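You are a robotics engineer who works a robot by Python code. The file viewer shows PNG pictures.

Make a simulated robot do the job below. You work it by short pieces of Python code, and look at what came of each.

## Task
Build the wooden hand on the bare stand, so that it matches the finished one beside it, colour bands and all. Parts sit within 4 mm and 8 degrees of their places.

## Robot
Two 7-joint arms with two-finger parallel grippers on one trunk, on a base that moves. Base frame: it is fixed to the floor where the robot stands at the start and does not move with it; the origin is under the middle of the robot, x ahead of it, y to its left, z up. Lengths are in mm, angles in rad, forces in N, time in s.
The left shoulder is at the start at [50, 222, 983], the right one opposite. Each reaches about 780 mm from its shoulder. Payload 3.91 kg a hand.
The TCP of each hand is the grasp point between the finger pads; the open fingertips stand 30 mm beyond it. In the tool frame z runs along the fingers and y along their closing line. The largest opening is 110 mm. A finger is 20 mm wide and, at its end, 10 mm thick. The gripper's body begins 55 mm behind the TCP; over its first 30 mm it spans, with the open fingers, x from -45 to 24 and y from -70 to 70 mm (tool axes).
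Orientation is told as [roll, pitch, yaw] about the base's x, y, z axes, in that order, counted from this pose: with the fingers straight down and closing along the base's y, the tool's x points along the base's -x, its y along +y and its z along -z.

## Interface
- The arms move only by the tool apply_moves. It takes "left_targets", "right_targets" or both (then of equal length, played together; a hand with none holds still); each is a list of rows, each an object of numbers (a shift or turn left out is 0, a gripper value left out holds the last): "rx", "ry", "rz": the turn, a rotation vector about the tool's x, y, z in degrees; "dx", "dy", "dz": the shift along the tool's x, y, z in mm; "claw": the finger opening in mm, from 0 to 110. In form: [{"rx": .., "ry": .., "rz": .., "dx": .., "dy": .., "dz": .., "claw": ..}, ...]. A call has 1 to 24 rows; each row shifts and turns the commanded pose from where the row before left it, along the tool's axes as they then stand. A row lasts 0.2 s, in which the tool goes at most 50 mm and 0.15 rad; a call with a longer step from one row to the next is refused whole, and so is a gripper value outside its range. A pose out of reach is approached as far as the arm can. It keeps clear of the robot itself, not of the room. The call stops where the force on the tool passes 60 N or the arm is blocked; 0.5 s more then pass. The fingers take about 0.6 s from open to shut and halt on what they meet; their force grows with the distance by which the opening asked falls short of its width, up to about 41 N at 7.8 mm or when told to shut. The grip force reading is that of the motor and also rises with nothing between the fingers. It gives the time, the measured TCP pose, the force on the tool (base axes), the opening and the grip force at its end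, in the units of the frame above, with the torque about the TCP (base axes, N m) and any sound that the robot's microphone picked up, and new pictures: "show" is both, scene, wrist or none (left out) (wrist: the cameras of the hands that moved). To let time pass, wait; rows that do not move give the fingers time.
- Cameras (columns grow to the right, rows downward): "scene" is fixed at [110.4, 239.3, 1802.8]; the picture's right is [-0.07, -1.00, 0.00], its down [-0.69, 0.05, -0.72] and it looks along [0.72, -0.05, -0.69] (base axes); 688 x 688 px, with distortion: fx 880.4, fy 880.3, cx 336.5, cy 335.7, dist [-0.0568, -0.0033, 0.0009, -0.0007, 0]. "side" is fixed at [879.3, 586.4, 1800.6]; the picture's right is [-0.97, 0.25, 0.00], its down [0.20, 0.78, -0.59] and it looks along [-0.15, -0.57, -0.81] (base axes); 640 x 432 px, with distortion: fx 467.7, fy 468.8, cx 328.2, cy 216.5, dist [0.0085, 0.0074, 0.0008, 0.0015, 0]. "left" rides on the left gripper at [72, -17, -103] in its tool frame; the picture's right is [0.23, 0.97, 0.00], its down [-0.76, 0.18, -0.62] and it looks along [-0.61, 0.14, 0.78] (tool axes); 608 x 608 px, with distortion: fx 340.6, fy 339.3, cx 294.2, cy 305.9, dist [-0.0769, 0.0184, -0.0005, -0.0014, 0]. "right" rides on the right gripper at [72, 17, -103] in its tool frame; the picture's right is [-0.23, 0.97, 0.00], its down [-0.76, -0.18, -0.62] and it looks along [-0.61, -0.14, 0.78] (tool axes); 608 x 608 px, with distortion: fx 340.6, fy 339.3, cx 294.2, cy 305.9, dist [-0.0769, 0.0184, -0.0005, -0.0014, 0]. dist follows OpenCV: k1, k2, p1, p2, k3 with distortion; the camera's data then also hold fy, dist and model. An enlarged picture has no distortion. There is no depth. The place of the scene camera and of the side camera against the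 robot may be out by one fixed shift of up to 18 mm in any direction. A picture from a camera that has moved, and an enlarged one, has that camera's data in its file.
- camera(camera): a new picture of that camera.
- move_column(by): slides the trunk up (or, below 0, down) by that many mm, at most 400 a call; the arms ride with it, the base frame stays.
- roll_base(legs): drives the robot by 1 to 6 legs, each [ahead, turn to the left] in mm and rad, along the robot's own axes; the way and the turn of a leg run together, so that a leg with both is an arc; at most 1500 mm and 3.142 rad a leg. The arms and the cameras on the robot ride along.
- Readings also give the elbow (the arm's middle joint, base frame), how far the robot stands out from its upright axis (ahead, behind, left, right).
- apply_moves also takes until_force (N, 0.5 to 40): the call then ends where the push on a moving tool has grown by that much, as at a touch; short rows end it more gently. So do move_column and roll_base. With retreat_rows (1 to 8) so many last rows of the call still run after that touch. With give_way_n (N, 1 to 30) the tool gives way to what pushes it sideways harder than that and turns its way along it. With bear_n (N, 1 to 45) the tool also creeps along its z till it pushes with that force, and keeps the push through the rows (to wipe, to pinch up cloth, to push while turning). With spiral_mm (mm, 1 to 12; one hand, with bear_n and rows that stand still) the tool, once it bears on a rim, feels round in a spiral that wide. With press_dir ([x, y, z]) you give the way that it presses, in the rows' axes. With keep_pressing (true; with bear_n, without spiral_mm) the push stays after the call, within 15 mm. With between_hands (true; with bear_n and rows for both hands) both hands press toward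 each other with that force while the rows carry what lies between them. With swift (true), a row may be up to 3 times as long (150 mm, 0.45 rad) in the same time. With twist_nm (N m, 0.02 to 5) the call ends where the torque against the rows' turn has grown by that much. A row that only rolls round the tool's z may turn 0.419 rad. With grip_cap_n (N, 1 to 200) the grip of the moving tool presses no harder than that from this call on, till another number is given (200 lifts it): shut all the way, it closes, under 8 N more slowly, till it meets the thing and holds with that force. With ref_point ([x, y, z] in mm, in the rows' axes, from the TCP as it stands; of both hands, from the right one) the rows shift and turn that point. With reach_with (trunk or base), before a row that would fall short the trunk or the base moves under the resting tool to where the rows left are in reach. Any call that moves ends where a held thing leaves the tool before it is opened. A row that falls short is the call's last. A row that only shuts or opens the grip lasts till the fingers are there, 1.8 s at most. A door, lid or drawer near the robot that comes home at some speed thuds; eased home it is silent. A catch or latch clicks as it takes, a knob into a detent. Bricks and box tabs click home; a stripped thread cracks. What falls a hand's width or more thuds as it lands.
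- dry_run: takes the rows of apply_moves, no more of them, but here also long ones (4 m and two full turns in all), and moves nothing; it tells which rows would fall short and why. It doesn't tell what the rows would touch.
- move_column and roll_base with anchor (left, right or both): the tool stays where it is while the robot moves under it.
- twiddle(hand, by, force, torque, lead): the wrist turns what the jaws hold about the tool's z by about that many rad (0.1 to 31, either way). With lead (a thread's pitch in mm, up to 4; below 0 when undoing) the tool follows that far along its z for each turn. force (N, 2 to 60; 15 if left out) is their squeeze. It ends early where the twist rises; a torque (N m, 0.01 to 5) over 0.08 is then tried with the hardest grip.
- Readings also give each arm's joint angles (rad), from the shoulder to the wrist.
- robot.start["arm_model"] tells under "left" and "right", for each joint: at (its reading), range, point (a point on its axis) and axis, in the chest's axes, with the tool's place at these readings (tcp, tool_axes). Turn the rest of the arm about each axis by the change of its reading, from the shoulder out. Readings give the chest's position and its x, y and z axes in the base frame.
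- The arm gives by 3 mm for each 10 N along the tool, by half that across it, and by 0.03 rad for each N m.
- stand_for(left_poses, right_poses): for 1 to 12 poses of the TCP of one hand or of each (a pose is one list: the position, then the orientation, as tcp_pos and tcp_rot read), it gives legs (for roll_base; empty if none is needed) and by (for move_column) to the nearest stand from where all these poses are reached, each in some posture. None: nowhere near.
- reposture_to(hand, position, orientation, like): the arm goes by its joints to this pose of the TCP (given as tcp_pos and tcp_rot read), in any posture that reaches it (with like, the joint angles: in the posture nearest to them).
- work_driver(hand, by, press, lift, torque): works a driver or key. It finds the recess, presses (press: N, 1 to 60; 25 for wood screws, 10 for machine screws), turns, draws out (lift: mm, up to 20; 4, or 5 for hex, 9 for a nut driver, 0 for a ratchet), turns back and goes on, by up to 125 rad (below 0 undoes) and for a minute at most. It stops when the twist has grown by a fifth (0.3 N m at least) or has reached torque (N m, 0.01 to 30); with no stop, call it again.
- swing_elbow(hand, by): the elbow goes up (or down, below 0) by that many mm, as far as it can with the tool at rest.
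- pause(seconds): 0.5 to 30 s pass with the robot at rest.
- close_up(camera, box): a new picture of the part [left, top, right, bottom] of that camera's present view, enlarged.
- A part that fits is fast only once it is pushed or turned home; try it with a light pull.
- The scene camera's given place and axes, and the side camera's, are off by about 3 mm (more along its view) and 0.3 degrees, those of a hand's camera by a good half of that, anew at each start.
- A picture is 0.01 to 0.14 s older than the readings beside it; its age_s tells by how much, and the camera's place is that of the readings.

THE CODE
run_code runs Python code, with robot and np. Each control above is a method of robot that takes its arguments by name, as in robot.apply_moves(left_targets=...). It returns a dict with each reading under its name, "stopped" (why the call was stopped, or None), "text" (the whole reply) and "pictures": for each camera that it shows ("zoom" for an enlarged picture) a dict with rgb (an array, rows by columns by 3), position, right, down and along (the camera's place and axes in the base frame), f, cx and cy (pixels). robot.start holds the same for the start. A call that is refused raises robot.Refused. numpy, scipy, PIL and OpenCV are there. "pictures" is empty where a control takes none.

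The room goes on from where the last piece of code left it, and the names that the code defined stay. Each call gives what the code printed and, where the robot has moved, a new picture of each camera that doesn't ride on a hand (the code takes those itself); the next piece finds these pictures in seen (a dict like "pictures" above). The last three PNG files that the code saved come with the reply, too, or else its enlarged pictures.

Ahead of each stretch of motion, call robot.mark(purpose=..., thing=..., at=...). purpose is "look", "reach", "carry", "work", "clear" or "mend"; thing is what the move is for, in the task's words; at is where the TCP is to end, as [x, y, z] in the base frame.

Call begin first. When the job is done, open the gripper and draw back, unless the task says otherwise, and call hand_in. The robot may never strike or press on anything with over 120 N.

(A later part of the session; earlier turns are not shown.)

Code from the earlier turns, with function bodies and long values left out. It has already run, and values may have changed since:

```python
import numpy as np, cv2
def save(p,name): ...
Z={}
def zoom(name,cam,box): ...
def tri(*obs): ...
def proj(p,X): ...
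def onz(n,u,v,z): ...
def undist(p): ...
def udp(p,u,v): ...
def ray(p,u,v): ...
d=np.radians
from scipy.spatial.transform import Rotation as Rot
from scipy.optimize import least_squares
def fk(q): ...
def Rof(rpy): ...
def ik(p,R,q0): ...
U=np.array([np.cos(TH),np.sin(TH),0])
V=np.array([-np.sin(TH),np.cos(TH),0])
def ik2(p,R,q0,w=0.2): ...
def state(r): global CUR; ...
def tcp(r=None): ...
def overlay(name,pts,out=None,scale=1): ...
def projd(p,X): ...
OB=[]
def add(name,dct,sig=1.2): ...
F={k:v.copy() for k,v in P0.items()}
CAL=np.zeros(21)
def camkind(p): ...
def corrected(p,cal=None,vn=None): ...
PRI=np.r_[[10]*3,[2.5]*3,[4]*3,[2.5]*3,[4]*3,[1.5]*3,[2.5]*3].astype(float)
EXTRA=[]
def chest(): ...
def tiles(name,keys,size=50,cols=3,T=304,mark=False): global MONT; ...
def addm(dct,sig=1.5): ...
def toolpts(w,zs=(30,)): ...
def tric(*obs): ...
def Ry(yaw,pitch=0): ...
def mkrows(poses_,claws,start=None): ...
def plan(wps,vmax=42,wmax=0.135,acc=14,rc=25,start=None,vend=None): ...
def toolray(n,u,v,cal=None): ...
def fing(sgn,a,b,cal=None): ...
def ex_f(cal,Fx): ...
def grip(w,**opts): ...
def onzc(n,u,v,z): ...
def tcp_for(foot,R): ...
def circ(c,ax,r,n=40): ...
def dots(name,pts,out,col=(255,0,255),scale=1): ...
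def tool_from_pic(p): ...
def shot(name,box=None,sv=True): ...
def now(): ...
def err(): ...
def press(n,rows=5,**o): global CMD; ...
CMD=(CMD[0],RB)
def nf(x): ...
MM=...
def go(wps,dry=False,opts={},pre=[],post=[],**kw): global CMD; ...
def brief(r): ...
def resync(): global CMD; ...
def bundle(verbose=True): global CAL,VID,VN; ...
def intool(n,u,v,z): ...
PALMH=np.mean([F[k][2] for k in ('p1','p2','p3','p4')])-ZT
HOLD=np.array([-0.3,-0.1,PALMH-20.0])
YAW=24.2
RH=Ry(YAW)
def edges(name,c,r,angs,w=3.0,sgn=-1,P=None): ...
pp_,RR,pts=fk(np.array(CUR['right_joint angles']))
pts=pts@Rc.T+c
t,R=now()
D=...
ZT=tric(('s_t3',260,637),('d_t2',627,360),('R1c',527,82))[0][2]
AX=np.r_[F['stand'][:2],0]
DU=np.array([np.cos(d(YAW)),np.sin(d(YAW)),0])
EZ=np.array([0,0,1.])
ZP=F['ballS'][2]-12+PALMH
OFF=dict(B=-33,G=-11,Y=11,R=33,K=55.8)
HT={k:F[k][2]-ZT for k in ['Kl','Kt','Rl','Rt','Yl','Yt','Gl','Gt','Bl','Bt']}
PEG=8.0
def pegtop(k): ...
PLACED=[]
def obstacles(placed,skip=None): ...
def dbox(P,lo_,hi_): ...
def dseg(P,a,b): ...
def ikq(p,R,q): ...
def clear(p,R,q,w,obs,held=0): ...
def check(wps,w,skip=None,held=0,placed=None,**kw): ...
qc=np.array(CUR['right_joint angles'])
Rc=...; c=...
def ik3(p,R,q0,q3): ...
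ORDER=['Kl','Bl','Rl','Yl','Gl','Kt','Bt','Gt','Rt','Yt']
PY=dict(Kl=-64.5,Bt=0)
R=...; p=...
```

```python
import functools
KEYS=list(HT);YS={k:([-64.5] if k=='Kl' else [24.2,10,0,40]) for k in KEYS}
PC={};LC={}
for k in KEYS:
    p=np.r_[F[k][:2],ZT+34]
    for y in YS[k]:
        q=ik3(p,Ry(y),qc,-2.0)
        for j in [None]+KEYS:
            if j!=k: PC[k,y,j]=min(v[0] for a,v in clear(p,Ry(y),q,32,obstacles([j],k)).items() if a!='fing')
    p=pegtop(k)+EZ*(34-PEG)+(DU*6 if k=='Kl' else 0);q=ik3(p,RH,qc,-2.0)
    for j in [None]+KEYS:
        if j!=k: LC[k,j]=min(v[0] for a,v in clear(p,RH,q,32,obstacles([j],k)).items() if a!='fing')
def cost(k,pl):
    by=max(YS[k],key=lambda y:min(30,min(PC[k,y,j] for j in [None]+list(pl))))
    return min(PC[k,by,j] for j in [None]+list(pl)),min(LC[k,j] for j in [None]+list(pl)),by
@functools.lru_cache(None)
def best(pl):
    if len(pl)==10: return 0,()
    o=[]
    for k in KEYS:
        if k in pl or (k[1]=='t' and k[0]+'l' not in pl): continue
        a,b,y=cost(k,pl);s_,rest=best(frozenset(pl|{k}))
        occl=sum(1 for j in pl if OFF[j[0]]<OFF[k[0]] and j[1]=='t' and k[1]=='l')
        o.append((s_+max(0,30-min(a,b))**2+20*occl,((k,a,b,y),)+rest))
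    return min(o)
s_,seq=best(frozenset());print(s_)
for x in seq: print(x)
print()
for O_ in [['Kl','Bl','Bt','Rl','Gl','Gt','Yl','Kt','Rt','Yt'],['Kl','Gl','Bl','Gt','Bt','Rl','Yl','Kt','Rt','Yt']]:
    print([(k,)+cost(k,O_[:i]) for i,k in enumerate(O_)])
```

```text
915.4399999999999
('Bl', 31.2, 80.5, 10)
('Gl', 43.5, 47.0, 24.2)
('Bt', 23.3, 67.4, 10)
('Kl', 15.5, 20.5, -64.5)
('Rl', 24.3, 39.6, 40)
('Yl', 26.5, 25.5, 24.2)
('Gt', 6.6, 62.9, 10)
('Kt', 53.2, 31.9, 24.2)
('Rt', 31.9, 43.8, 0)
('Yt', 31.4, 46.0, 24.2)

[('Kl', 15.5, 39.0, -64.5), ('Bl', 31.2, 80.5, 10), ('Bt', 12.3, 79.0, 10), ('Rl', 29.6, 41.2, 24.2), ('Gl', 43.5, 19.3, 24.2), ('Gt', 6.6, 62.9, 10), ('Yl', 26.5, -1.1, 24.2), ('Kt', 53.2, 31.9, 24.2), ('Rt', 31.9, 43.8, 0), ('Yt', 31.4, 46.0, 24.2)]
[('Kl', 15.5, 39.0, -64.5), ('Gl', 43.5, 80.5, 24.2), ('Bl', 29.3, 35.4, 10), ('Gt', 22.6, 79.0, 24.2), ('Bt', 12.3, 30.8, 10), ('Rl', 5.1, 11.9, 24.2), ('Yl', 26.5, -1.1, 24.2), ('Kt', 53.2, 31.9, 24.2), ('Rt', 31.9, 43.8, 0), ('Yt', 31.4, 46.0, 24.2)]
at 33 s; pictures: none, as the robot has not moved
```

```python
ORDER=['Bl','Gl','Bt','Kl','Rl','Yl','Gt','Kt','Rt','Yt']
NAME=dict(Bl='blue lower finger segment',Gl='green lower finger segment',Yl='yellow lower finger segment',Rl='red lower finger segment',Kl='black lower thumb segment',Bt='blue fingertip',Gt='green fingertip',Yt='yellow fingertip',Rt='red fingertip',Kt='black thumb tip')
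PY=dict(Kl=-64.4,Bt=8,Rt=12,Gt=18)
GZ=34.
def gpos(k):
    p=np.r_[F[k][:2],ZT+GZ]
    if k=='Kl': p=p-6.3*np.array([np.cos(d(-64.4)),np.sin(d(-64.4)),0])
    return p
def hover(k): return np.r_[gpos(k)[:2],F[k][2]+30+16]
for f in OFF: F['s'+f]=pegtop(f+'l')
robot.mark(purpose='clear',thing='palm',at=list(CMD[0]+[0,0,70]))
CMD=(CMD[0],RH)
grip(36)
tiles('R13',['sB','sG'],cols=2,T=400,size=60)
k='Bl';H=hover(k);c0=CMD[0]
wp=[(c0+[0,0,82],RH),(c0+[40,90,78],RH,None,32),(H+[-6,-8,45],RH),(H+[0,0,4],RH)]
check(wp,36,rc=35)
robot.mark(purpose='reach',thing=NAME[k],at=list(gpos(k)))
go(wp,rc=35)
shot('R14',sv=False);overlay('R14',F)
```

```text
t 34.0 tcp [813.02  19.64 959.3 ] rpy [ 0.01 -0.16 24.12] err [0.61 0.94 1.65] F [0.1, -0.1, -0.1] T [0.01, 0.01, 0.0] w 36.5 0.1 stopped None
   > right_mean force: [-0.53, -0.07, 0.32]
pred {'sB': (199, 199), 'sG': (601, 199)}
12 rows {'fing': (3.3, 'palm'), 'body': (39.7, 'peg'), 'cam': (84.1, 'peg'), 'wrist': (73.2, 'peg'), 'arm': (91.1, 'peg')} q [ 1.71  0.35 -1.93  1.15  1.82 -1.34  0.76]
t 36.9 tcp [936.4  205.05 877.5 ] rpy [ 0.37  0.23 24.12] err [ 1.14  1.23 -6.46] F [-0.5, -0.1, 0.1] T [-0.01, -0.02, -0.01] w 32.6 0.0 stopped None
at 37 s; pictures: scene, side, R13_m.png, R14_o.png
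```

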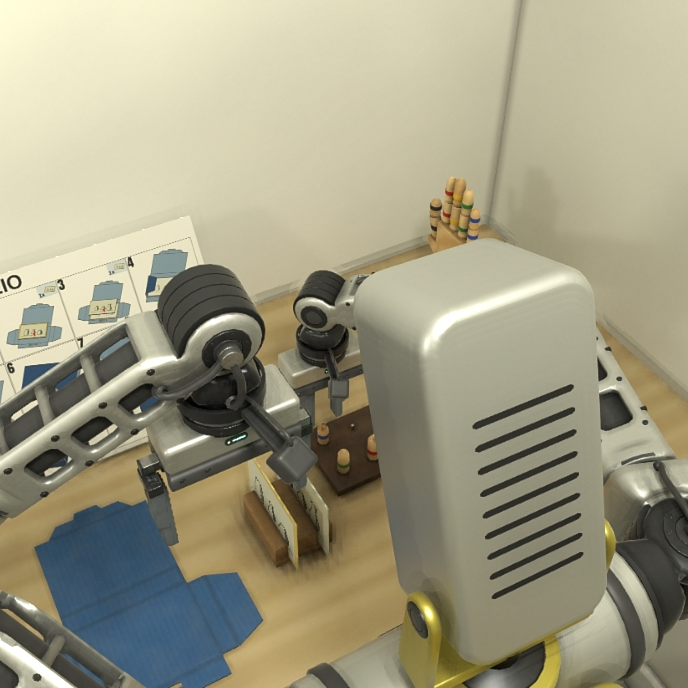

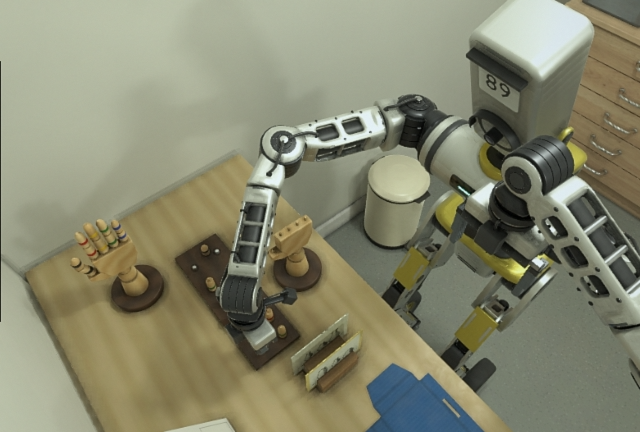

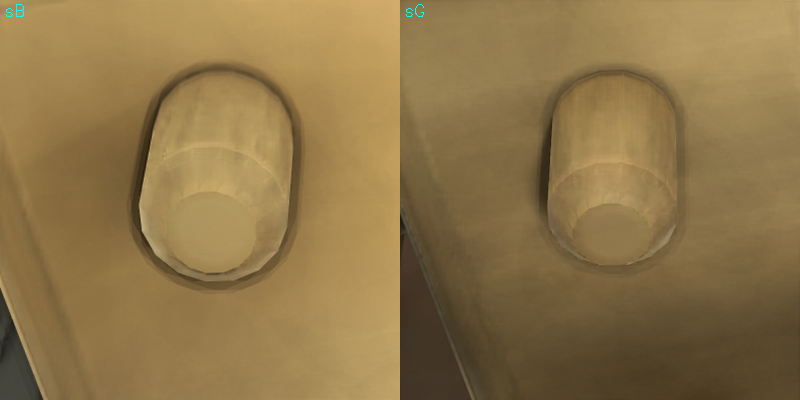

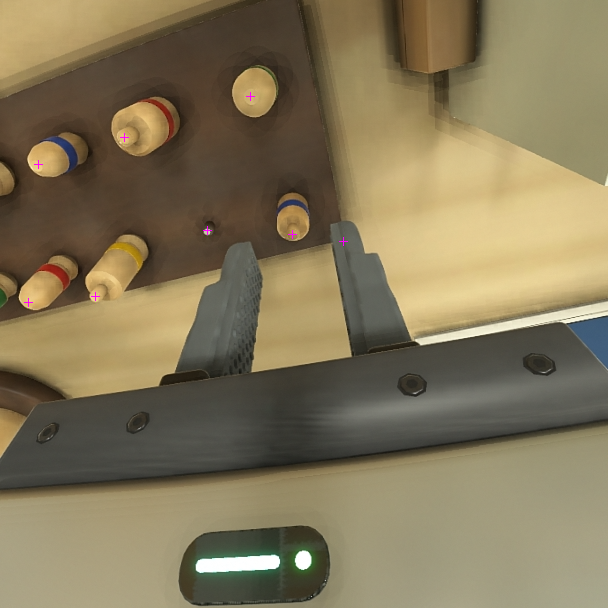

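```python
OB.append(('sB','R13_sB',211,232,3));OB.append(('sG','R13_sG',211,234,3))
tiles('R14',['Bl','Gt','Rl','Bt','Yl','Rt'],cols=3,T=304,size=50)
```

```text
pred {'Bl': (151, 153), 'Gt': (455, 151), 'Rl': (760, 155), 'Bt': (153, 457), 'Yl': (455, 457), 'Rt': (761, 456)}
at 37 s; pictures: R14_m.png
```

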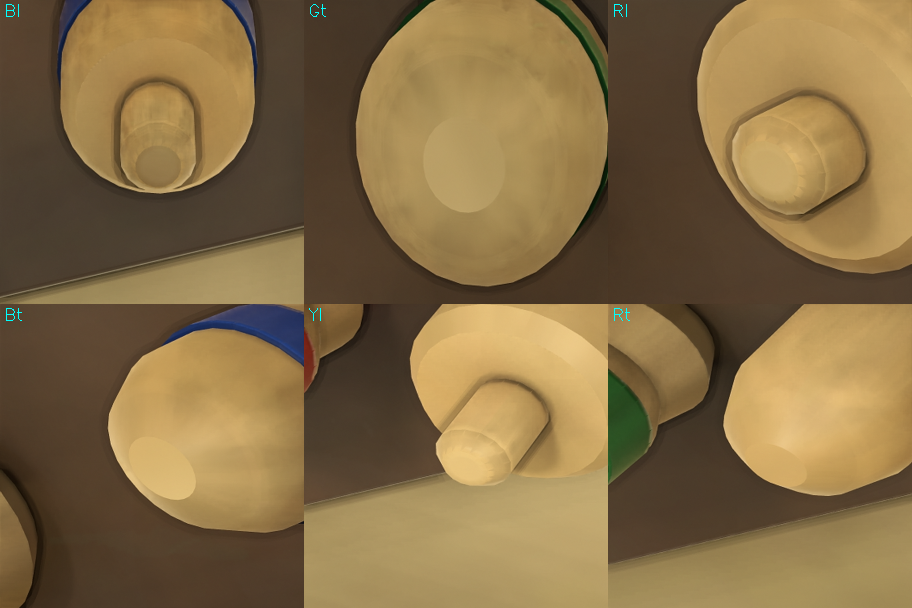

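```python
addm(dict(Bl=(158,166),Gt=(464,164),Rl=(769,168),Bt=(162,468),Yl=(468,467),Rt=(775,465)),2)
bundle(['Bl','Bt','Gt','Rl','Yl','Rt'])
def truepose(name):
    p=Z[name];t,R=p['tcp'];vn=VN[tuple(np.round(t,1))];Q=Rot.from_rotvec(vn[3:]*1e-3).as_matrix()
    return p['position']+vn[:3]+Q@(t-p['position']),Q@R
def settray():
    global ZT,HT
    ZT=tric(('s_t3',260,637),('d_t2',627,360),('R1c',527,82))[0][2]
    for k in HT: HT[k]=F[k][2]-ZT
settray();print(ZT,HT)
CMD=truepose('R14');print(CMD[0])
k='Bl'
go([(np.r_[gpos(k)[:2],CMD[0][2]-14],RH,14),(gpos(k),RH,16)],rc=8,post=[{},{'claw':0}])
shot('R15z',[235,215,355,335])
tiles('R15',['Bl','pin','Rl','Gt'],cols=2,T=400,size=60)
```

```text
code37:15: RuntimeWarning: invalid value encountered in sqrt
  sd=np.sqrt(np.diag(np.linalg.inv(s.jac.T@s.jac)))
shift [-2.52  7.09  1.7 ] hand [-0.6  -0.52  1.81 -2.33  0.35  0.41] sd [0.33 0.36 0.82 1.33 1.33 1.4 ]
rms 0.5171082168532021 []
Bl [935.59 204.12 833.99] [0.51 0.51 1.  ]
Bt [923.81  88.66 829.71] [0.4  0.43 0.93]
Gt [881.44 178.61 838.52] [0.44 0.47 0.96]
Rl [902.64 133.38 843.01] [0.4  0.43 0.92]
Rt [999.43  68.63 837.22] [0.4  0.41 0.89]
Yl [978.38 113.87 848.74] [0.64 0.53 1.07]
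793.881654361659 {'Kl': np.float64(42.851157993488414), 'Kt': np.float64(31.799491799025873), 'Rl': np.float64(49.12937350843015), 'Rt': np.float64(43.336849562779776), 'Yl': np.float64(54.85375891382523), 'Yt': np.float64(47.78243657513747), 'Gl': np.float64(51.548394138721164), 'Gt': np.float64(44.639246574544586), 'Bl': np.float64(40.10566909796398), 'Bt': np.float64(35.824439331052076)}
[936.08 204.58 877.31]
t 38.5 tcp [935.41 205.31 827.81] rpy [ 0.29 -0.23 24.17] err [-0.18  1.19 -0.08] F [-0.2, 0.9, -0.2] T [0.02, 0.02, -0.02] w 15.6 40.8 stopped None
   > right_mean force: [-0.05, 0.23, -0.08]
pred {'Bl': (203, 200), 'pin': (600, 202), 'Rl': (202, 603), 'Gt': (605, 604)}
at 39 s; pictures: scene, side, R15z.png, R15_m.png
```

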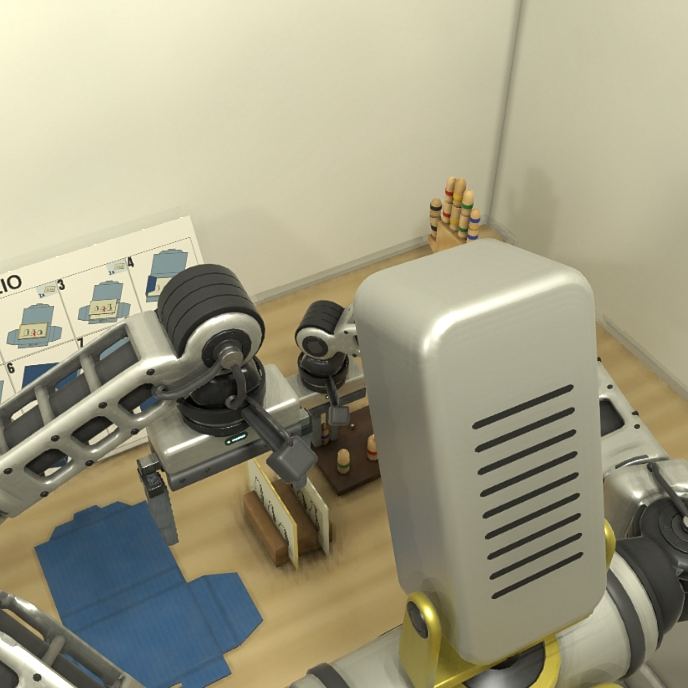

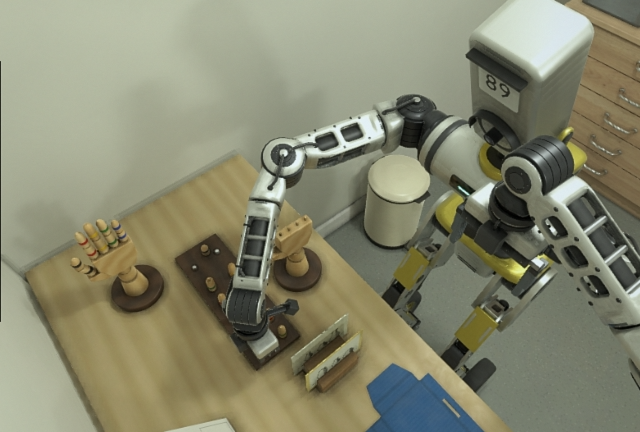

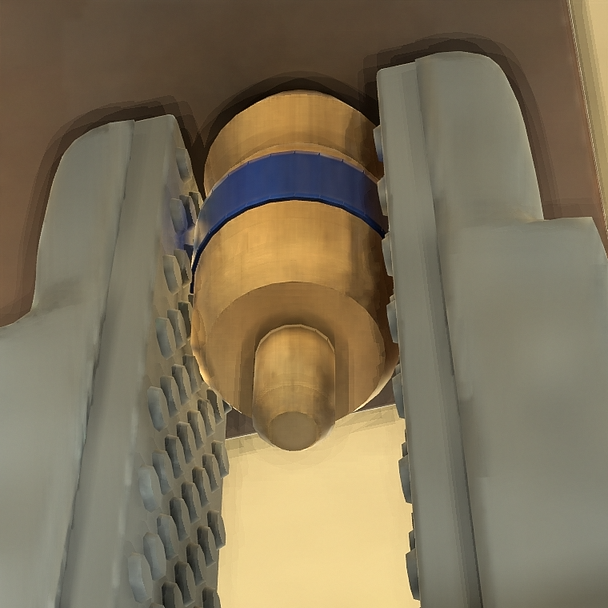

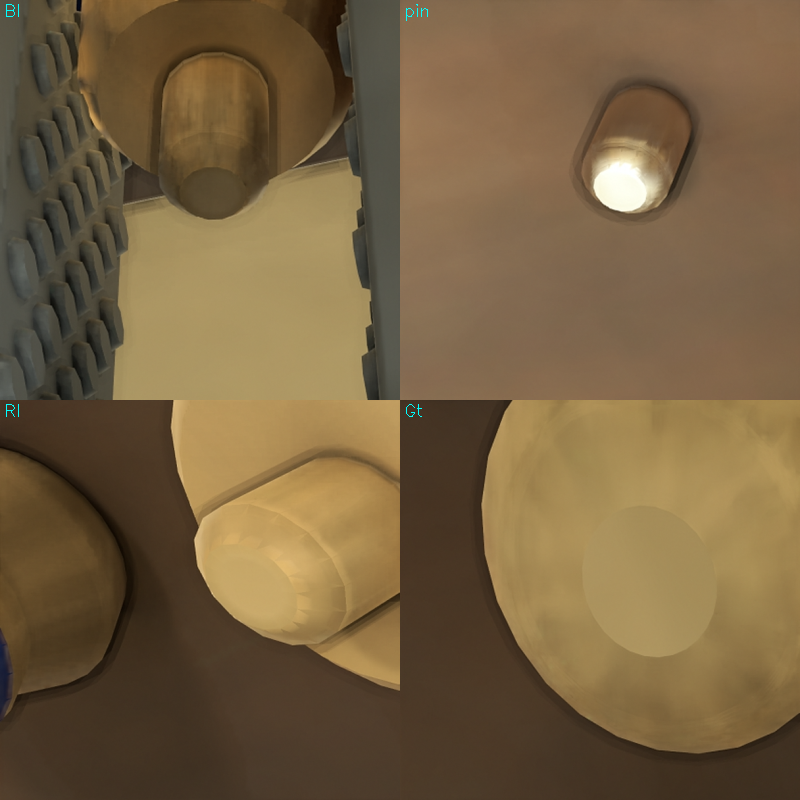

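```python
def shiftof(a,b,box):
    l,t_,r_,b_=box;A=cv2.cvtColor(Z[a]['rgb'],cv2.COLOR_RGB2GRAY).astype(np.float32);B=cv2.cvtColor(Z[b]['rgb'],cv2.COLOR_RGB2GRAY).astype(np.float32)
    m=cv2.matchTemplate(B[max(0,t_-10):b_+10,max(0,l-10):r_+10],A[t_:b_,l:r_],cv2.TM_CCOEFF_NORMED);_,s_,_,(x,y)=cv2.minMaxLoc(m)
    def sub(v,i): return i+(0.5*(v[i-1]-v[i+1])/(v[i-1]-2*v[i]+v[i+1]) if 0<i<len(v)-1 else 0)
    return round(sub(m[y],x)-min(10,l),2),round(sub(m[:,x],y)-min(10,t_),2),round(s_,2)
zoom('s_t3b','scene',[295,385,410,500]);zoom('d_t1b','side',[165,228,272,300]);zoom('d_t2b','side',[195,275,302,347])
print('scene corner',shiftof('s_t3','s_t3b',(220,600,300,675)),'Gt',shiftof('s_t3','s_t3b',(245,370,335,535)))
print('side corner',shiftof('d_t1','d_t1b',(270,20,335,70)),'Kt',shiftof('d_t1','d_t1b',(205,95,275,170)),'near corner',shiftof('d_t2','d_t2b',(585,330,630,400)))
```

```text
scene corner (np.float32(-0.08), np.float32(3.02), 0.95) Gt (np.float32(-0.01), np.float32(0.03), 0.99)
side corner (np.float32(0.14), np.float32(0.01), 0.98) Kt (np.float32(-0.29), np.float32(0.1), 0.91) near corner (np.float32(1.5), np.float32(0.21), 0.89)
at 39 s; pictures: s_t3b.png, d_t1b.png, d_t2b.png
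```

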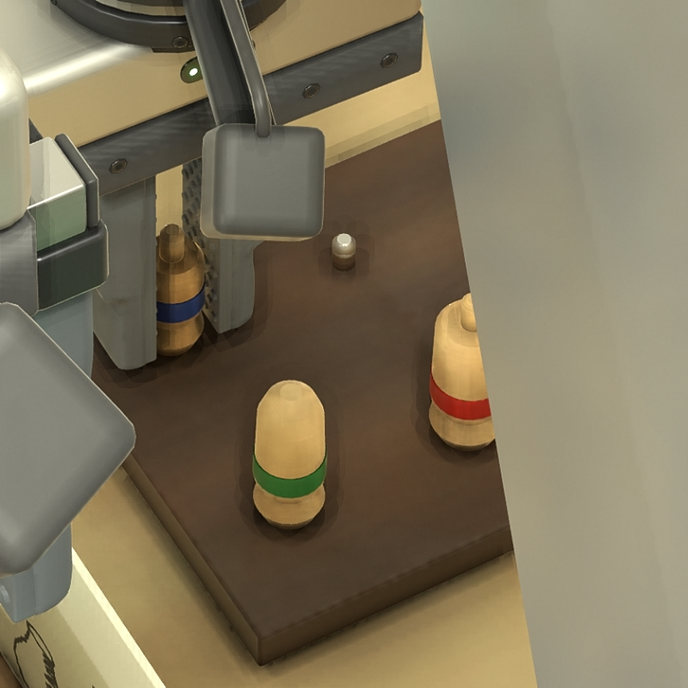

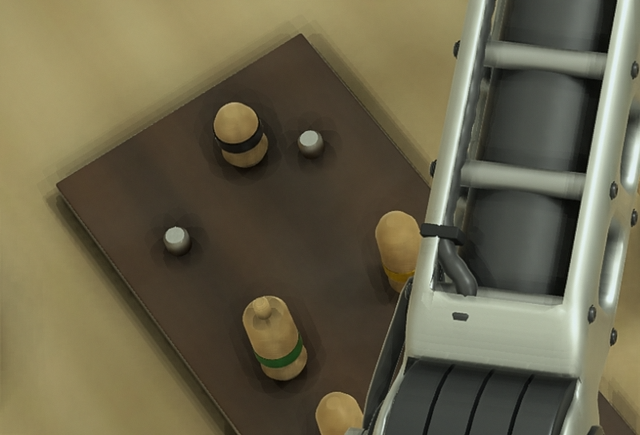

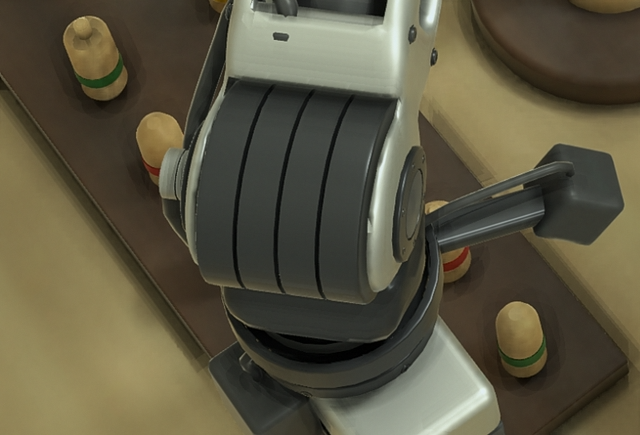

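```python
addm(dict(pin=(621,188),Rl=(255,587),Gt=(650,581)),3)
BALLH=F['ball'][2]-ZT
def ex_s(cal,Fx):
    o=[]
    for f in OFF:
        if 's'+f in Fx:
            x=Fx['s'+f]-(Fx['stand']+DU*OFF[f]+EZ*(-24+BALLH+PALMH-(41.8 if f=='K' else 0)))
            o+=list(x/(0.9 if f=='K' else 0.45))
    return np.array(o)
EXTRA[:]=[ex_f,ex_s]
F['sB']=pegtop('Bl');F['sG']=pegtop('Gl')
import scipy.sparse as sp
def bundle(verbose=True):
    global CAL,VN
    keys=sorted({o[0] for o in OB});names=sorted({o[1] for o in OB})
    vid={n:tuple(np.round(Z[n]['tcp'][0],1)) for n in names if 'tcp' in Z[n]}
    vs=sorted(set(vid.values()));nk=len(keys);ki={k:i for i,k in enumerate(keys)};vi={v:i for i,v in enumerate(vs)}
    ok=np.array([ki[o[0]] for o in OB]);ov=np.array([vi[vid[o[1]]] if o[1] in vid else -1 for o in OB]);kind=np.array([camkind(Z[o[1]]) for o in OB])
    C0=np.array([Z[o[1]]['position'] for o in OB]);A0=np.array([[Z[o[1]][a] for a in ('right','down','along')] for o in OB])
    RT=np.array([Z[o[1]]['tcp'][1] if o[1] in vid else np.eye(3) for o in OB])
    XY=np.array([(np.array(udp(Z[n],u,v))-(Z[n]['cx'],Z[n]['cy']))/(Z[n]['f'],Z[n].get('fy',Z[n]['f'])) for k,n,u,v,s in OB]);W=np.array([Z[n]['f']/s for k,n,u,v,s in OB])
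    def f(x):
        cal=x[:21];X=x[21:21+3*nk].reshape(-1,3);vn=x[21+3*nk:].reshape(-1,6)
        dt=RT@cal[15:18]+vn[ov,:3];w=RT@cal[18:21]+vn[ov,3:]
        dt[kind=='s']=cal[:3]+cal[3:6];w[kind=='s']=cal[6:9];dt[kind=='d']=cal[:3]+cal[9:12];w[kind=='d']=cal[12:15]
        Y=Rot.from_rotvec(-w*1e-3).apply(X[ok]-C0-dt);Y=np.einsum('nij,nj->ni',A0,Y)
        res=((Y[:,:2]/Y[:,2:]-XY)*W[:,None]).ravel();Fx=dict(zip(keys,X))
        return np.concatenate([res,cal/PRI,(vn/np.array([.7,.7,.7,1.5,1.5,1.5])).ravel()]+[np.atleast_1d(e(cal,Fx)) for e in EXTRA])
    x0=np.concatenate([CAL]+[F[k] for k in keys]+[np.zeros(6*len(vs))])
    s=least_squares(f,x0,method='lm');CAL=s.x[:21].copy();VN=dict(zip(vs,s.x[21+3*nk:].reshape(-1,6)))
    sd=np.sqrt(np.diag(np.linalg.pinv(s.jac.T@s.jac)))
    for i,k in enumerate(keys):F[k]=s.x[21+3*i:24+3*i].copy()
    if verbose:
        rr=s.fun[:2*len(OB)].reshape(-1,2)
        print('hand',CAL[15:],'rms',round(np.sqrt((rr**2).mean()),2),[(o[0],o[1],np.round(x,1)) for o,x in zip(OB,rr) if np.linalg.norm(x)>2.5])
        for i,k in enumerate(keys):
            if verbose is True or k in verbose: print(k,F[k],sd[21+3*i:24+3*i])
    settray()
bundle(['Bl','sB','sG','stand'])
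def sethold(k,view,tile,u,v):
    global HOLD,TOPT,CMD
    t,R=truepose(view);z=(R.T@(F[k]-t))[2];TOPT=intool(tile,u,v,z)
    HOLD=TOPT+R.T@(-EZ*HT[k])
    if k=='Kl': HOLD=HOLD-R.T@(KLOFF)
    print('true tcp',t,'top in tool',TOPT,'foot',HOLD,'moved',t+R@TOPT-F[k])
    return t,R
t,R=sethold('Bl','R15','R15_Bl',209,193)
def carry(k,peg,back=0,dry=False,h=26,extra=None):
    global CMD
    H=tcp_for(peg+EZ*h,RH)+DU*back;c0,R0=CMD
    top=max([ZP]+[pegtop(j)[2]-PEG+HT[j] for j in PLACED])
    wp=extra or [(c0+EZ*13,R0,7),(np.r_[(c0*0.9+H*0.1)[:2],max(H[2],top+HOLD[2]+12)],R0),(np.r_[(c0*0.15+H*0.85)[:2],max(H[2]+14,top+HOLD[2]+22)],RH),(H,RH)]
    b=check(wp,18,skip=k,held=HT[k],rc=40)
    if dry or min(v[0] for a,v in b.items() if a not in('fing','held'))<10: print('not moved');return
    robot.mark(purpose='carry',thing=NAME[k],at=list(tcp_for(peg-EZ*PEG,RH)))
    return go(wp,rc=40)
CMD=(t,CMD[1])
carry('Bl',F['sB'])
shot('R16',sv=False);overlay('R16',F)
tiles('R16',['sB',('held',now()[0]+now()[1]@TOPT)],cols=2,T=400,size=60)
```

```text
hand [-0.46 -0.51  1.82 -2.24  0.5  -0.34] rms 0.52 []
Bl [935.34 204.47 833.77] [0.53 0.54 1.01]
sB [782.35   5.92 977.69] [0.48 0.5  1.06]
sG [802.6   14.96 977.86] [0.52 0.51 1.03]
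stand [812.38  19.4  864.14] [0.37 0.43 0.97]
true tcp [936.1  204.08 828.65] top in tool [ 0.04 -0.81 -5.12] foot [ 0.21 -0.99 35.06] moved [ 1.05 -1.18 -0.  ]
15 rows {'fing': (31.4, 'peg'), 'body': (28.4, 'card'), 'cam': (57.1, 'card'), 'wrist': (66.9, 'card'), 'arm': (56.3, 'peg'), 'held': (24.6, 'peg')} q [ 2.19  1.12 -1.8   2.17  1.97 -1.69  1.07]
t 42.1 tcp [ 780.48    5.89 1038.46] rpy [ 0.14 -0.24 24.03] err [-1.65 -1.02 -0.29] F [-0.8, -0.3, 0.5] T [-0.03, -0.03, -0.02] w 15.5 41.3 stopped None
pred {'sB': (201, 202)}
at 42 s; pictures: scene, side, R16_o.png, R16_m.png
```

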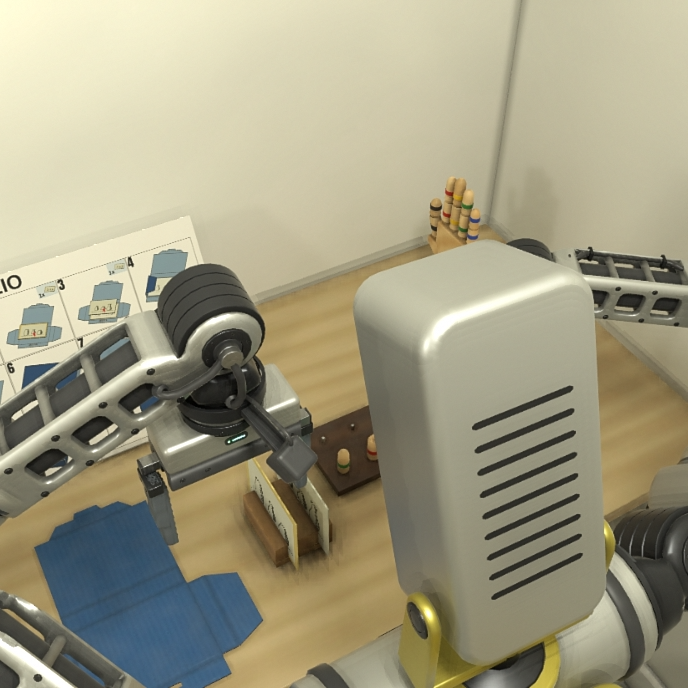

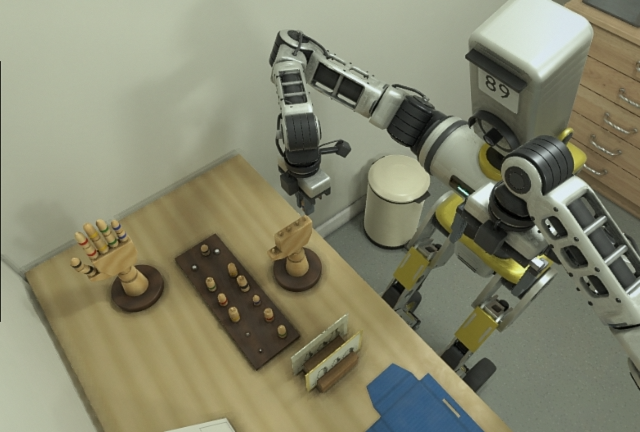

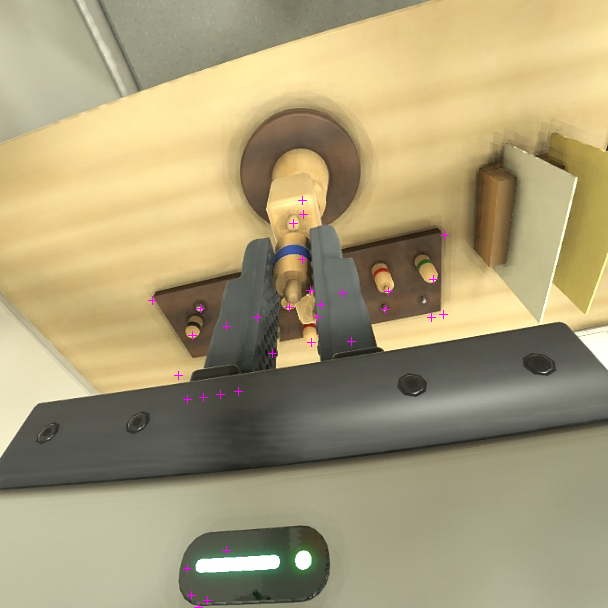

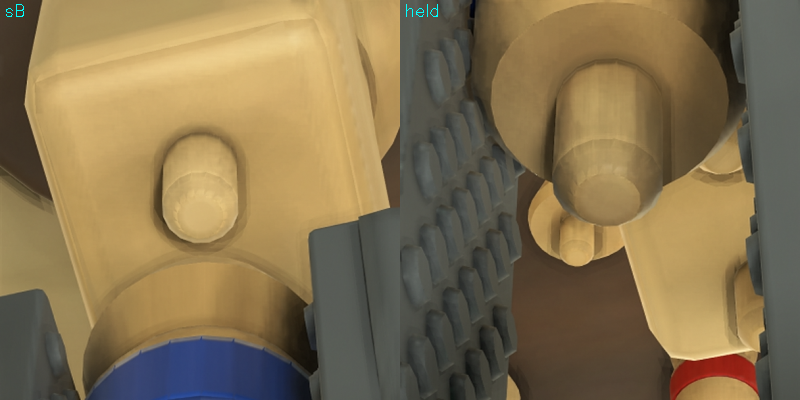

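```python
def arcfit(tile,pts,z):
    X=np.array([intool(tile,u,v,z) for u,v in pts])[:,:2]
    s=least_squares(lambda x:np.linalg.norm(X-x[:2],axis=1)-x[2],[0,0,8]);return s.x,np.round(np.abs(s.fun).max(),2)
for z in (HOLD[2]-3.5,HOLD[2]-5): print(arcfit('R16_sB',[(84,365),(100,316),(140,276),(200,260),(260,272),(305,302)],z))
addm(dict(sB=(200,215)),2);bundle(['sB'])
def place(k,view,peg,n=15,rows=5):
    global CMD
    t,R=truepose(view);CMD=(t,R);print('foot-peg',t+R@HOLD-peg)
    go([(tcp_for(peg+EZ*9,RH),RH,12),(tcp_for(peg+EZ*1.5,RH),RH,8)],vend=4,rc=4)
    robot.mark(purpose='work',thing=NAME[k],at=list(tcp_for(peg-EZ*PEG,RH)))
    r=press(n,rows=rows);t,R=now();print('foot-peg',t+R@HOLD-peg);return r
place('Bl','R16',F['sB'])
zoom('d_17','side',[262,195,342,275])
```

```text
(array([-0.3 , -0.2 ,  8.25]), np.float64(0.09))
(array([ 0.51, -0.01,  8.16]), np.float64(0.09))
hand [-0.48 -0.49  1.83 -2.28  0.6  -0.31] rms 0.52 []
sB [782.5    5.95 977.83] [0.46 0.47 1.06]
foot-peg [-2.33 -0.98 25.27]
t 43.0 tcp [ 783.86    7.23 1012.9 ] rpy [-0.42  0.02 24.45] err [ 1.58  0.28 -1.49] F [-0.3, 0.2, -0.3] T [0.03, 0.02, -0.02] w 15.5 40.4 stopped None
t 44.2 tcp [ 782.19    5.87 1003.71] rpy [-0.55 -0.19 24.53] err [0. 0. 0.] F [-1.2, -5.4, 16.1] T [-0.11, -0.06, 0.01] w 15.5 41.2 stopped None
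   > right_mean force: [-0.07, -2.23, 6.0]
   > heard: snap
foot-peg [ 0.16 -1.33 -9.17]
at 44 s; pictures: scene, side, d_17.png
```

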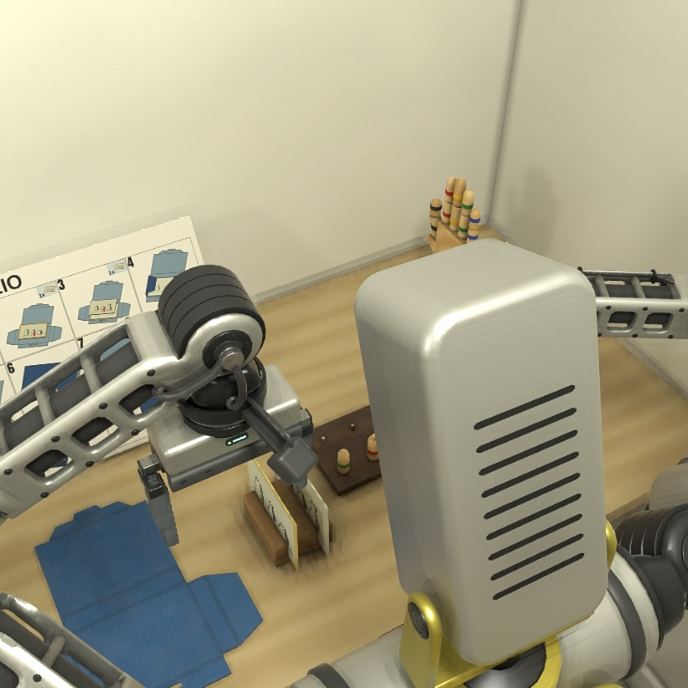

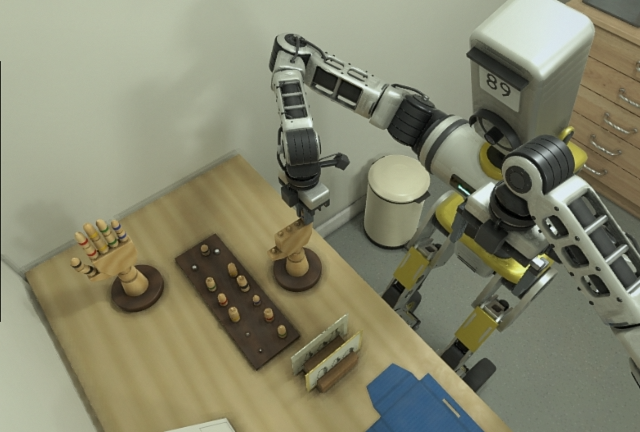

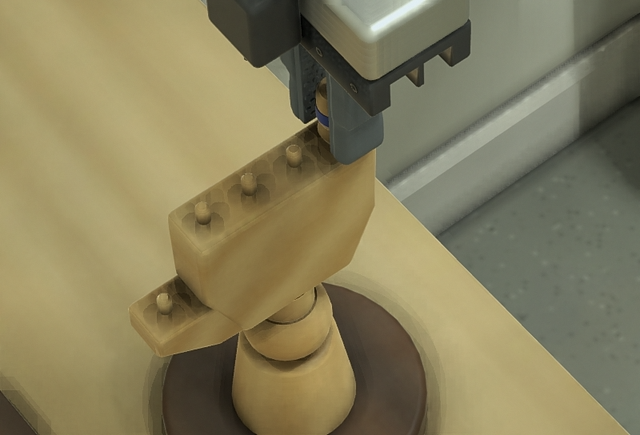

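```python
for f,uv in dict(G=(294,150),Y=(249,178),R=(202,207),K=(163,298)).items():
    OB.append(('s'+f,'d_17',uv[0],uv[1],2));F['s'+f]=pegtop(f+'l');print(f,projd(corrected(Z['d_17']),F['s'+f]),uv)
PLACED.append('Bl')
def topz(): return max([ZP]+[pegtop(j)[2]-PEG+HT[j] for j in PLACED])
def release(k,w=30):
    global CMD
    robot.mark(purpose='clear',thing=NAME[k],at=list(CMD[0]+[0,0,60]))
    grip(w);CMD=(now()[0]-EZ*6.5,RH)
def reach(k,dry=False,w=32,wp=None):
    R1=Ry(PY.get(k,YAW));H=hover(k);c0=CMD[0];zc=topz()+30+14
    wp=wp or [(np.r_[c0[:2],zc+6],RH),(np.r_[(c0*0.25+H*0.75)[:2],zc-4],R1,None,w),(H+EZ*40,R1),(H,R1)]
    b=check(wp,w,rc=35)
    if dry or min(v[0] for a,v in b.items() if a not in('fing','held'))<10 or b['fing'][0]<1.5: print('not moved');return
    robot.mark(purpose='reach',thing=NAME[k],at=list(gpos(k)))
    return go(wp,rc=35)
release('Bl')
F['tB']=F['sB']+EZ*(HT['Bl']-PEG)
tiles('R17',['tB'],T=400,size=60)
reach('Gl')
tiles('R18',['Gl','Rt','Yt','Kl','Kt','bigpin'],cols=3,T=304,size=50)
```

```text
G [293.06 149.86] (294, 150)
Y [247.93 178.43] (249, 178)
R [202.07 207.46] (202, 207)
K [164.36 295.3 ] (163, 298)
t 45.4 tcp [ 783.78    7.4  1002.7 ] rpy [-0.57 -0.1  24.39] err [ 1.59  1.53 -1.01] F [-0.7, -0.6, -0.1] T [0.01, 0.01, 0.0] w 29.3 0.1 stopped None
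   > right_mean force: [-0.4, -1.33, 1.21]
pred {'tB': (200, 200)}
13 rows {'fing': (4.8, 'Bl'), 'body': (44.4, 'Bl'), 'cam': (77.0, 'palm'), 'wrist': (77.5, 'Bl'), 'arm': (108.1, 'model')} q [ 1.71  0.74 -1.92  1.13  1.78 -1.39  0.37]
t 48.4 tcp [1020.19   25.63  893.2 ] rpy [-0.19  0.13 24.53] err [-0.63  1.5   1.89] F [-0.6, 1.1, 0.1] T [0.0, 0.02, -0.03] w 31.7 0.1 stopped None
pred {'Gl': (153, 155), 'Rt': (457, 154), 'Yt': (760, 151), 'Kl': (151, 457), 'Kt': (455, 458), 'bigpin': (763, 455)}
at 48 s; pictures: scene, side, R17_m.png, R18_m.png
```

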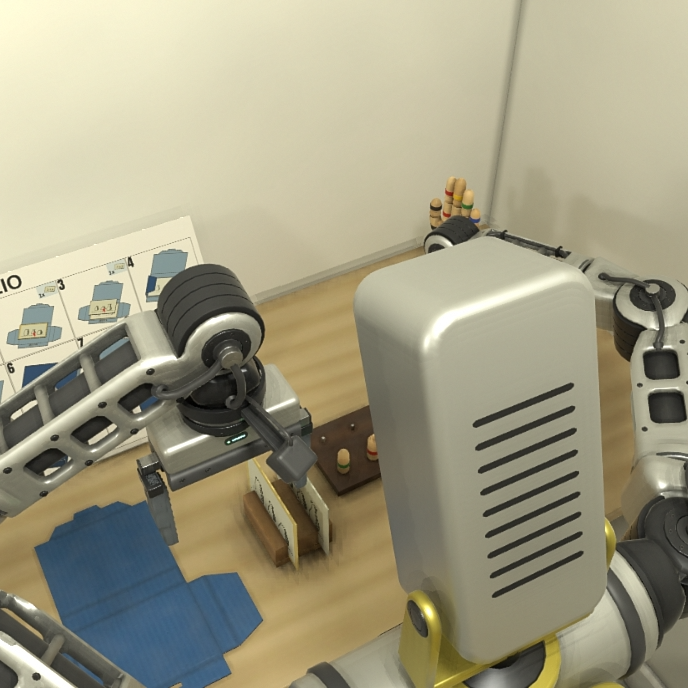

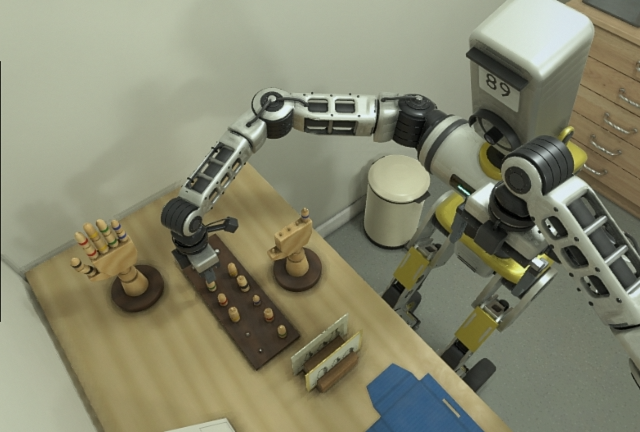

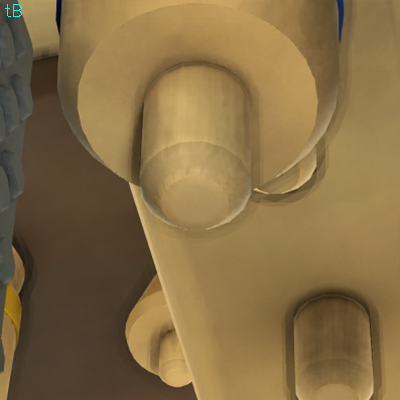

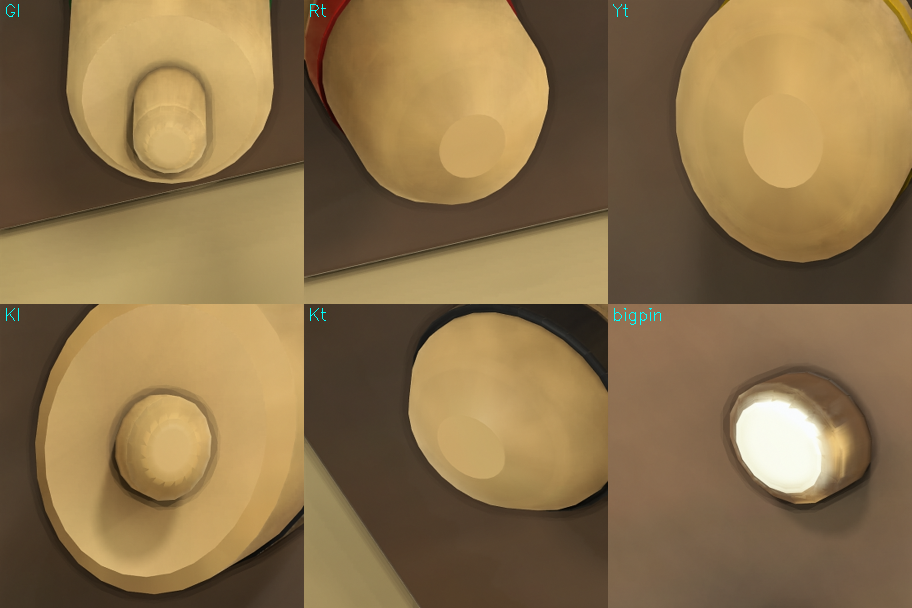

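```python
addm(dict(Gl=(170,149),Rt=(472,146),Yt=(783,141),Kl=(171,448),Kt=(471,447),bigpin=(778,447)),2)
bundle(['Gl'])
def pick(k,view):
    global CMD
    R1=Ry(PY.get(k,YAW));old=CMD[0];CMD=truepose(view);print('true-cmd',CMD[0]-old)
    g=gpos(k)+R1@np.array([0,0.2,0])
    return go([(np.r_[g[:2],CMD[0][2]-14],R1,14),(g,R1,16)],rc=8,post=[{},{'claw':0}])
pick('Gl','R18')
shot('R19z',[235,215,355,335])
tiles('R19',['Gl','Rt','Yt','bigpin'],cols=2,T=400,size=60)
```

```text
hand [-0.4  -0.58  1.82 -2.21  0.6  -0.74] rms 0.52 []
Gl [1020.69   24.22  845.36] [0.39 0.4  0.91]
true-cmd [-0.03  0.5   2.3 ]
t 50.4 tcp [1019.31   23.89  827.81] rpy [-0.01 -0.33 24.09] err [-1.3  -0.52  0.14] F [0.3, -0.7, 0.0] T [-0.01, -0.01, 0.02] w 17.2 41.5 stopped None
   > right_mean force: [0.04, 0.02, 0.01]
pred {'Gl': (201, 201), 'Rt': (600, 203), 'Yt': (205, 603), 'bigpin': (603, 604)}
at 50 s; pictures: scene, side, R19z.png, R19_m.png
```

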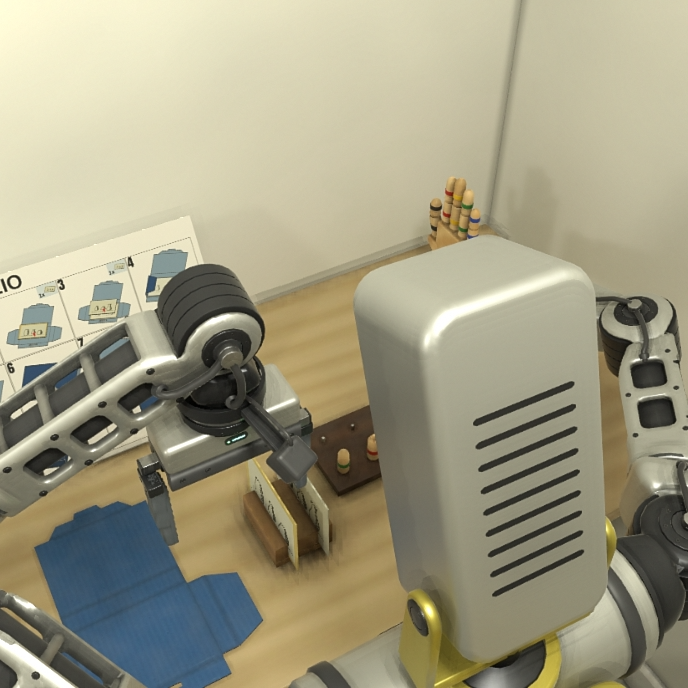

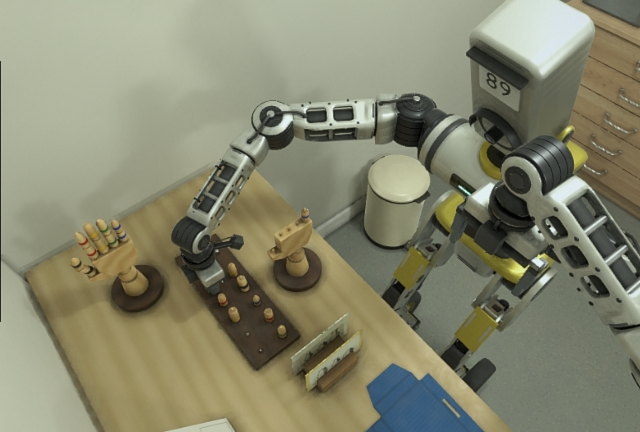

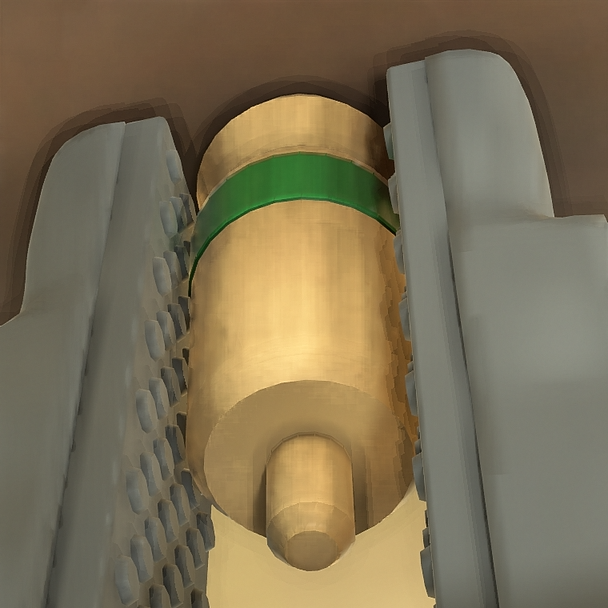

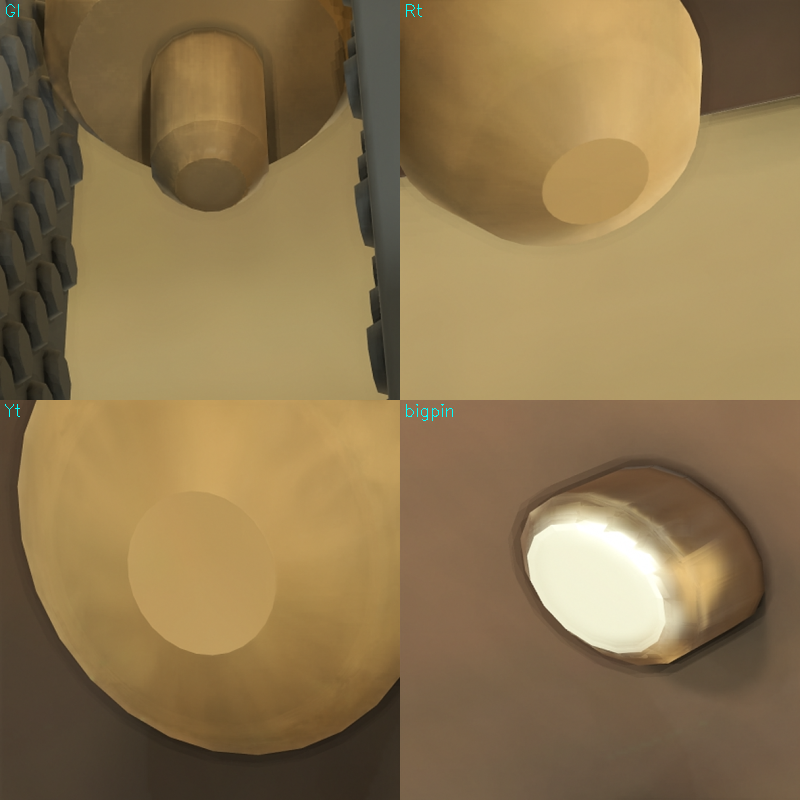

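```python
addm(dict(Rt=(596,182),Yt=(202,573),bigpin=(596,593)),3);bundle(['Gl','sG'])
t,R=sethold('Gl','R19','R19_Gl',208,183)
def knuckle(view,r0=8.7,show=False):
    p=corrected(Z[view]);t,R=Z[view]['tcp'];z=HOLD[2]-4.4
    c=t+R@np.array([HOLD[0],HOLD[1],z]);a0=np.arctan2(R[1,0],R[0,0])+d(-8)
    E=edges(view,c,r0,a0+d(np.arange(-50,51,5)),w=2.2,P=p)
    X=np.array([intool(view,u,v,z) for u,v in E])[:,:2]
    s=least_squares(lambda x:np.linalg.norm(X-x[:2],axis=1)-x[2],[0,0,r0],loss='soft_l1',f_scale=0.1);print('knuckle',s.x,np.round(np.abs(s.fun).max(),2));return s.x
print(arcfit('R19z',[(197,190),(205,155),(235,118),(270,99),(302,94),(345,103),(385,128)],HOLD[2]-4.4))
kn=knuckle('R19z');HOLD[1]=kn[1] if abs(kn[1]-HOLD[1])<1.2 else -0.2;print(HOLD)
CMD=(t,R)
carry('Gl',F['sG'])
shot('R20z',[225,170,365,310])
tiles('R20',['sG',('held',now()[0]+now()[1]@TOPT),'tB'],cols=3,T=400,size=60)
```

```text
hand [-0.43 -0.66  1.77 -2.45  0.75 -0.61] rms 0.52 []
Gl [1020.61   24.14  845.35] [0.38 0.39 0.9 ]
sG [802.48  14.87 978.19] [0.47 0.46 0.99]
true tcp [1019.97   24.16  828.29] top in tool [ -0.87   0.18 -17.06] foot [-0.57  0.14 34.51] moved [-0.01  0.48  0.  ]
(array([-0.83, -0.02,  9.26]), np.float64(0.08))
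knuckle [-0.52 -0.12  8.98] 0.1
[-0.57 -0.12 34.51]
15 rows {'fing': (5.9, 'Bl'), 'body': (47.5, 'Rt'), 'cam': (51.7, 'ledge'), 'wrist': (88.7, 'Yt'), 'arm': (100.6, 'peg'), 'held': (4.1, 'Bl')} q [ 2.14  1.08 -1.8   2.1   1.94 -1.68  1.02]
t 53.9 tcp [ 804.23   15.24 1039.14] rpy [-0.07  0.06 24.03] err [2.31 0.49 0.45] F [0.1, 0.1, 0.1] T [-0.02, -0.01, -0.03] w 17.2 41.3 stopped None
pred {'sG': (196, 201), 'tB': (1000, 200)}
at 54 s; pictures: scene, side, R20z.png, R20_m.png
```

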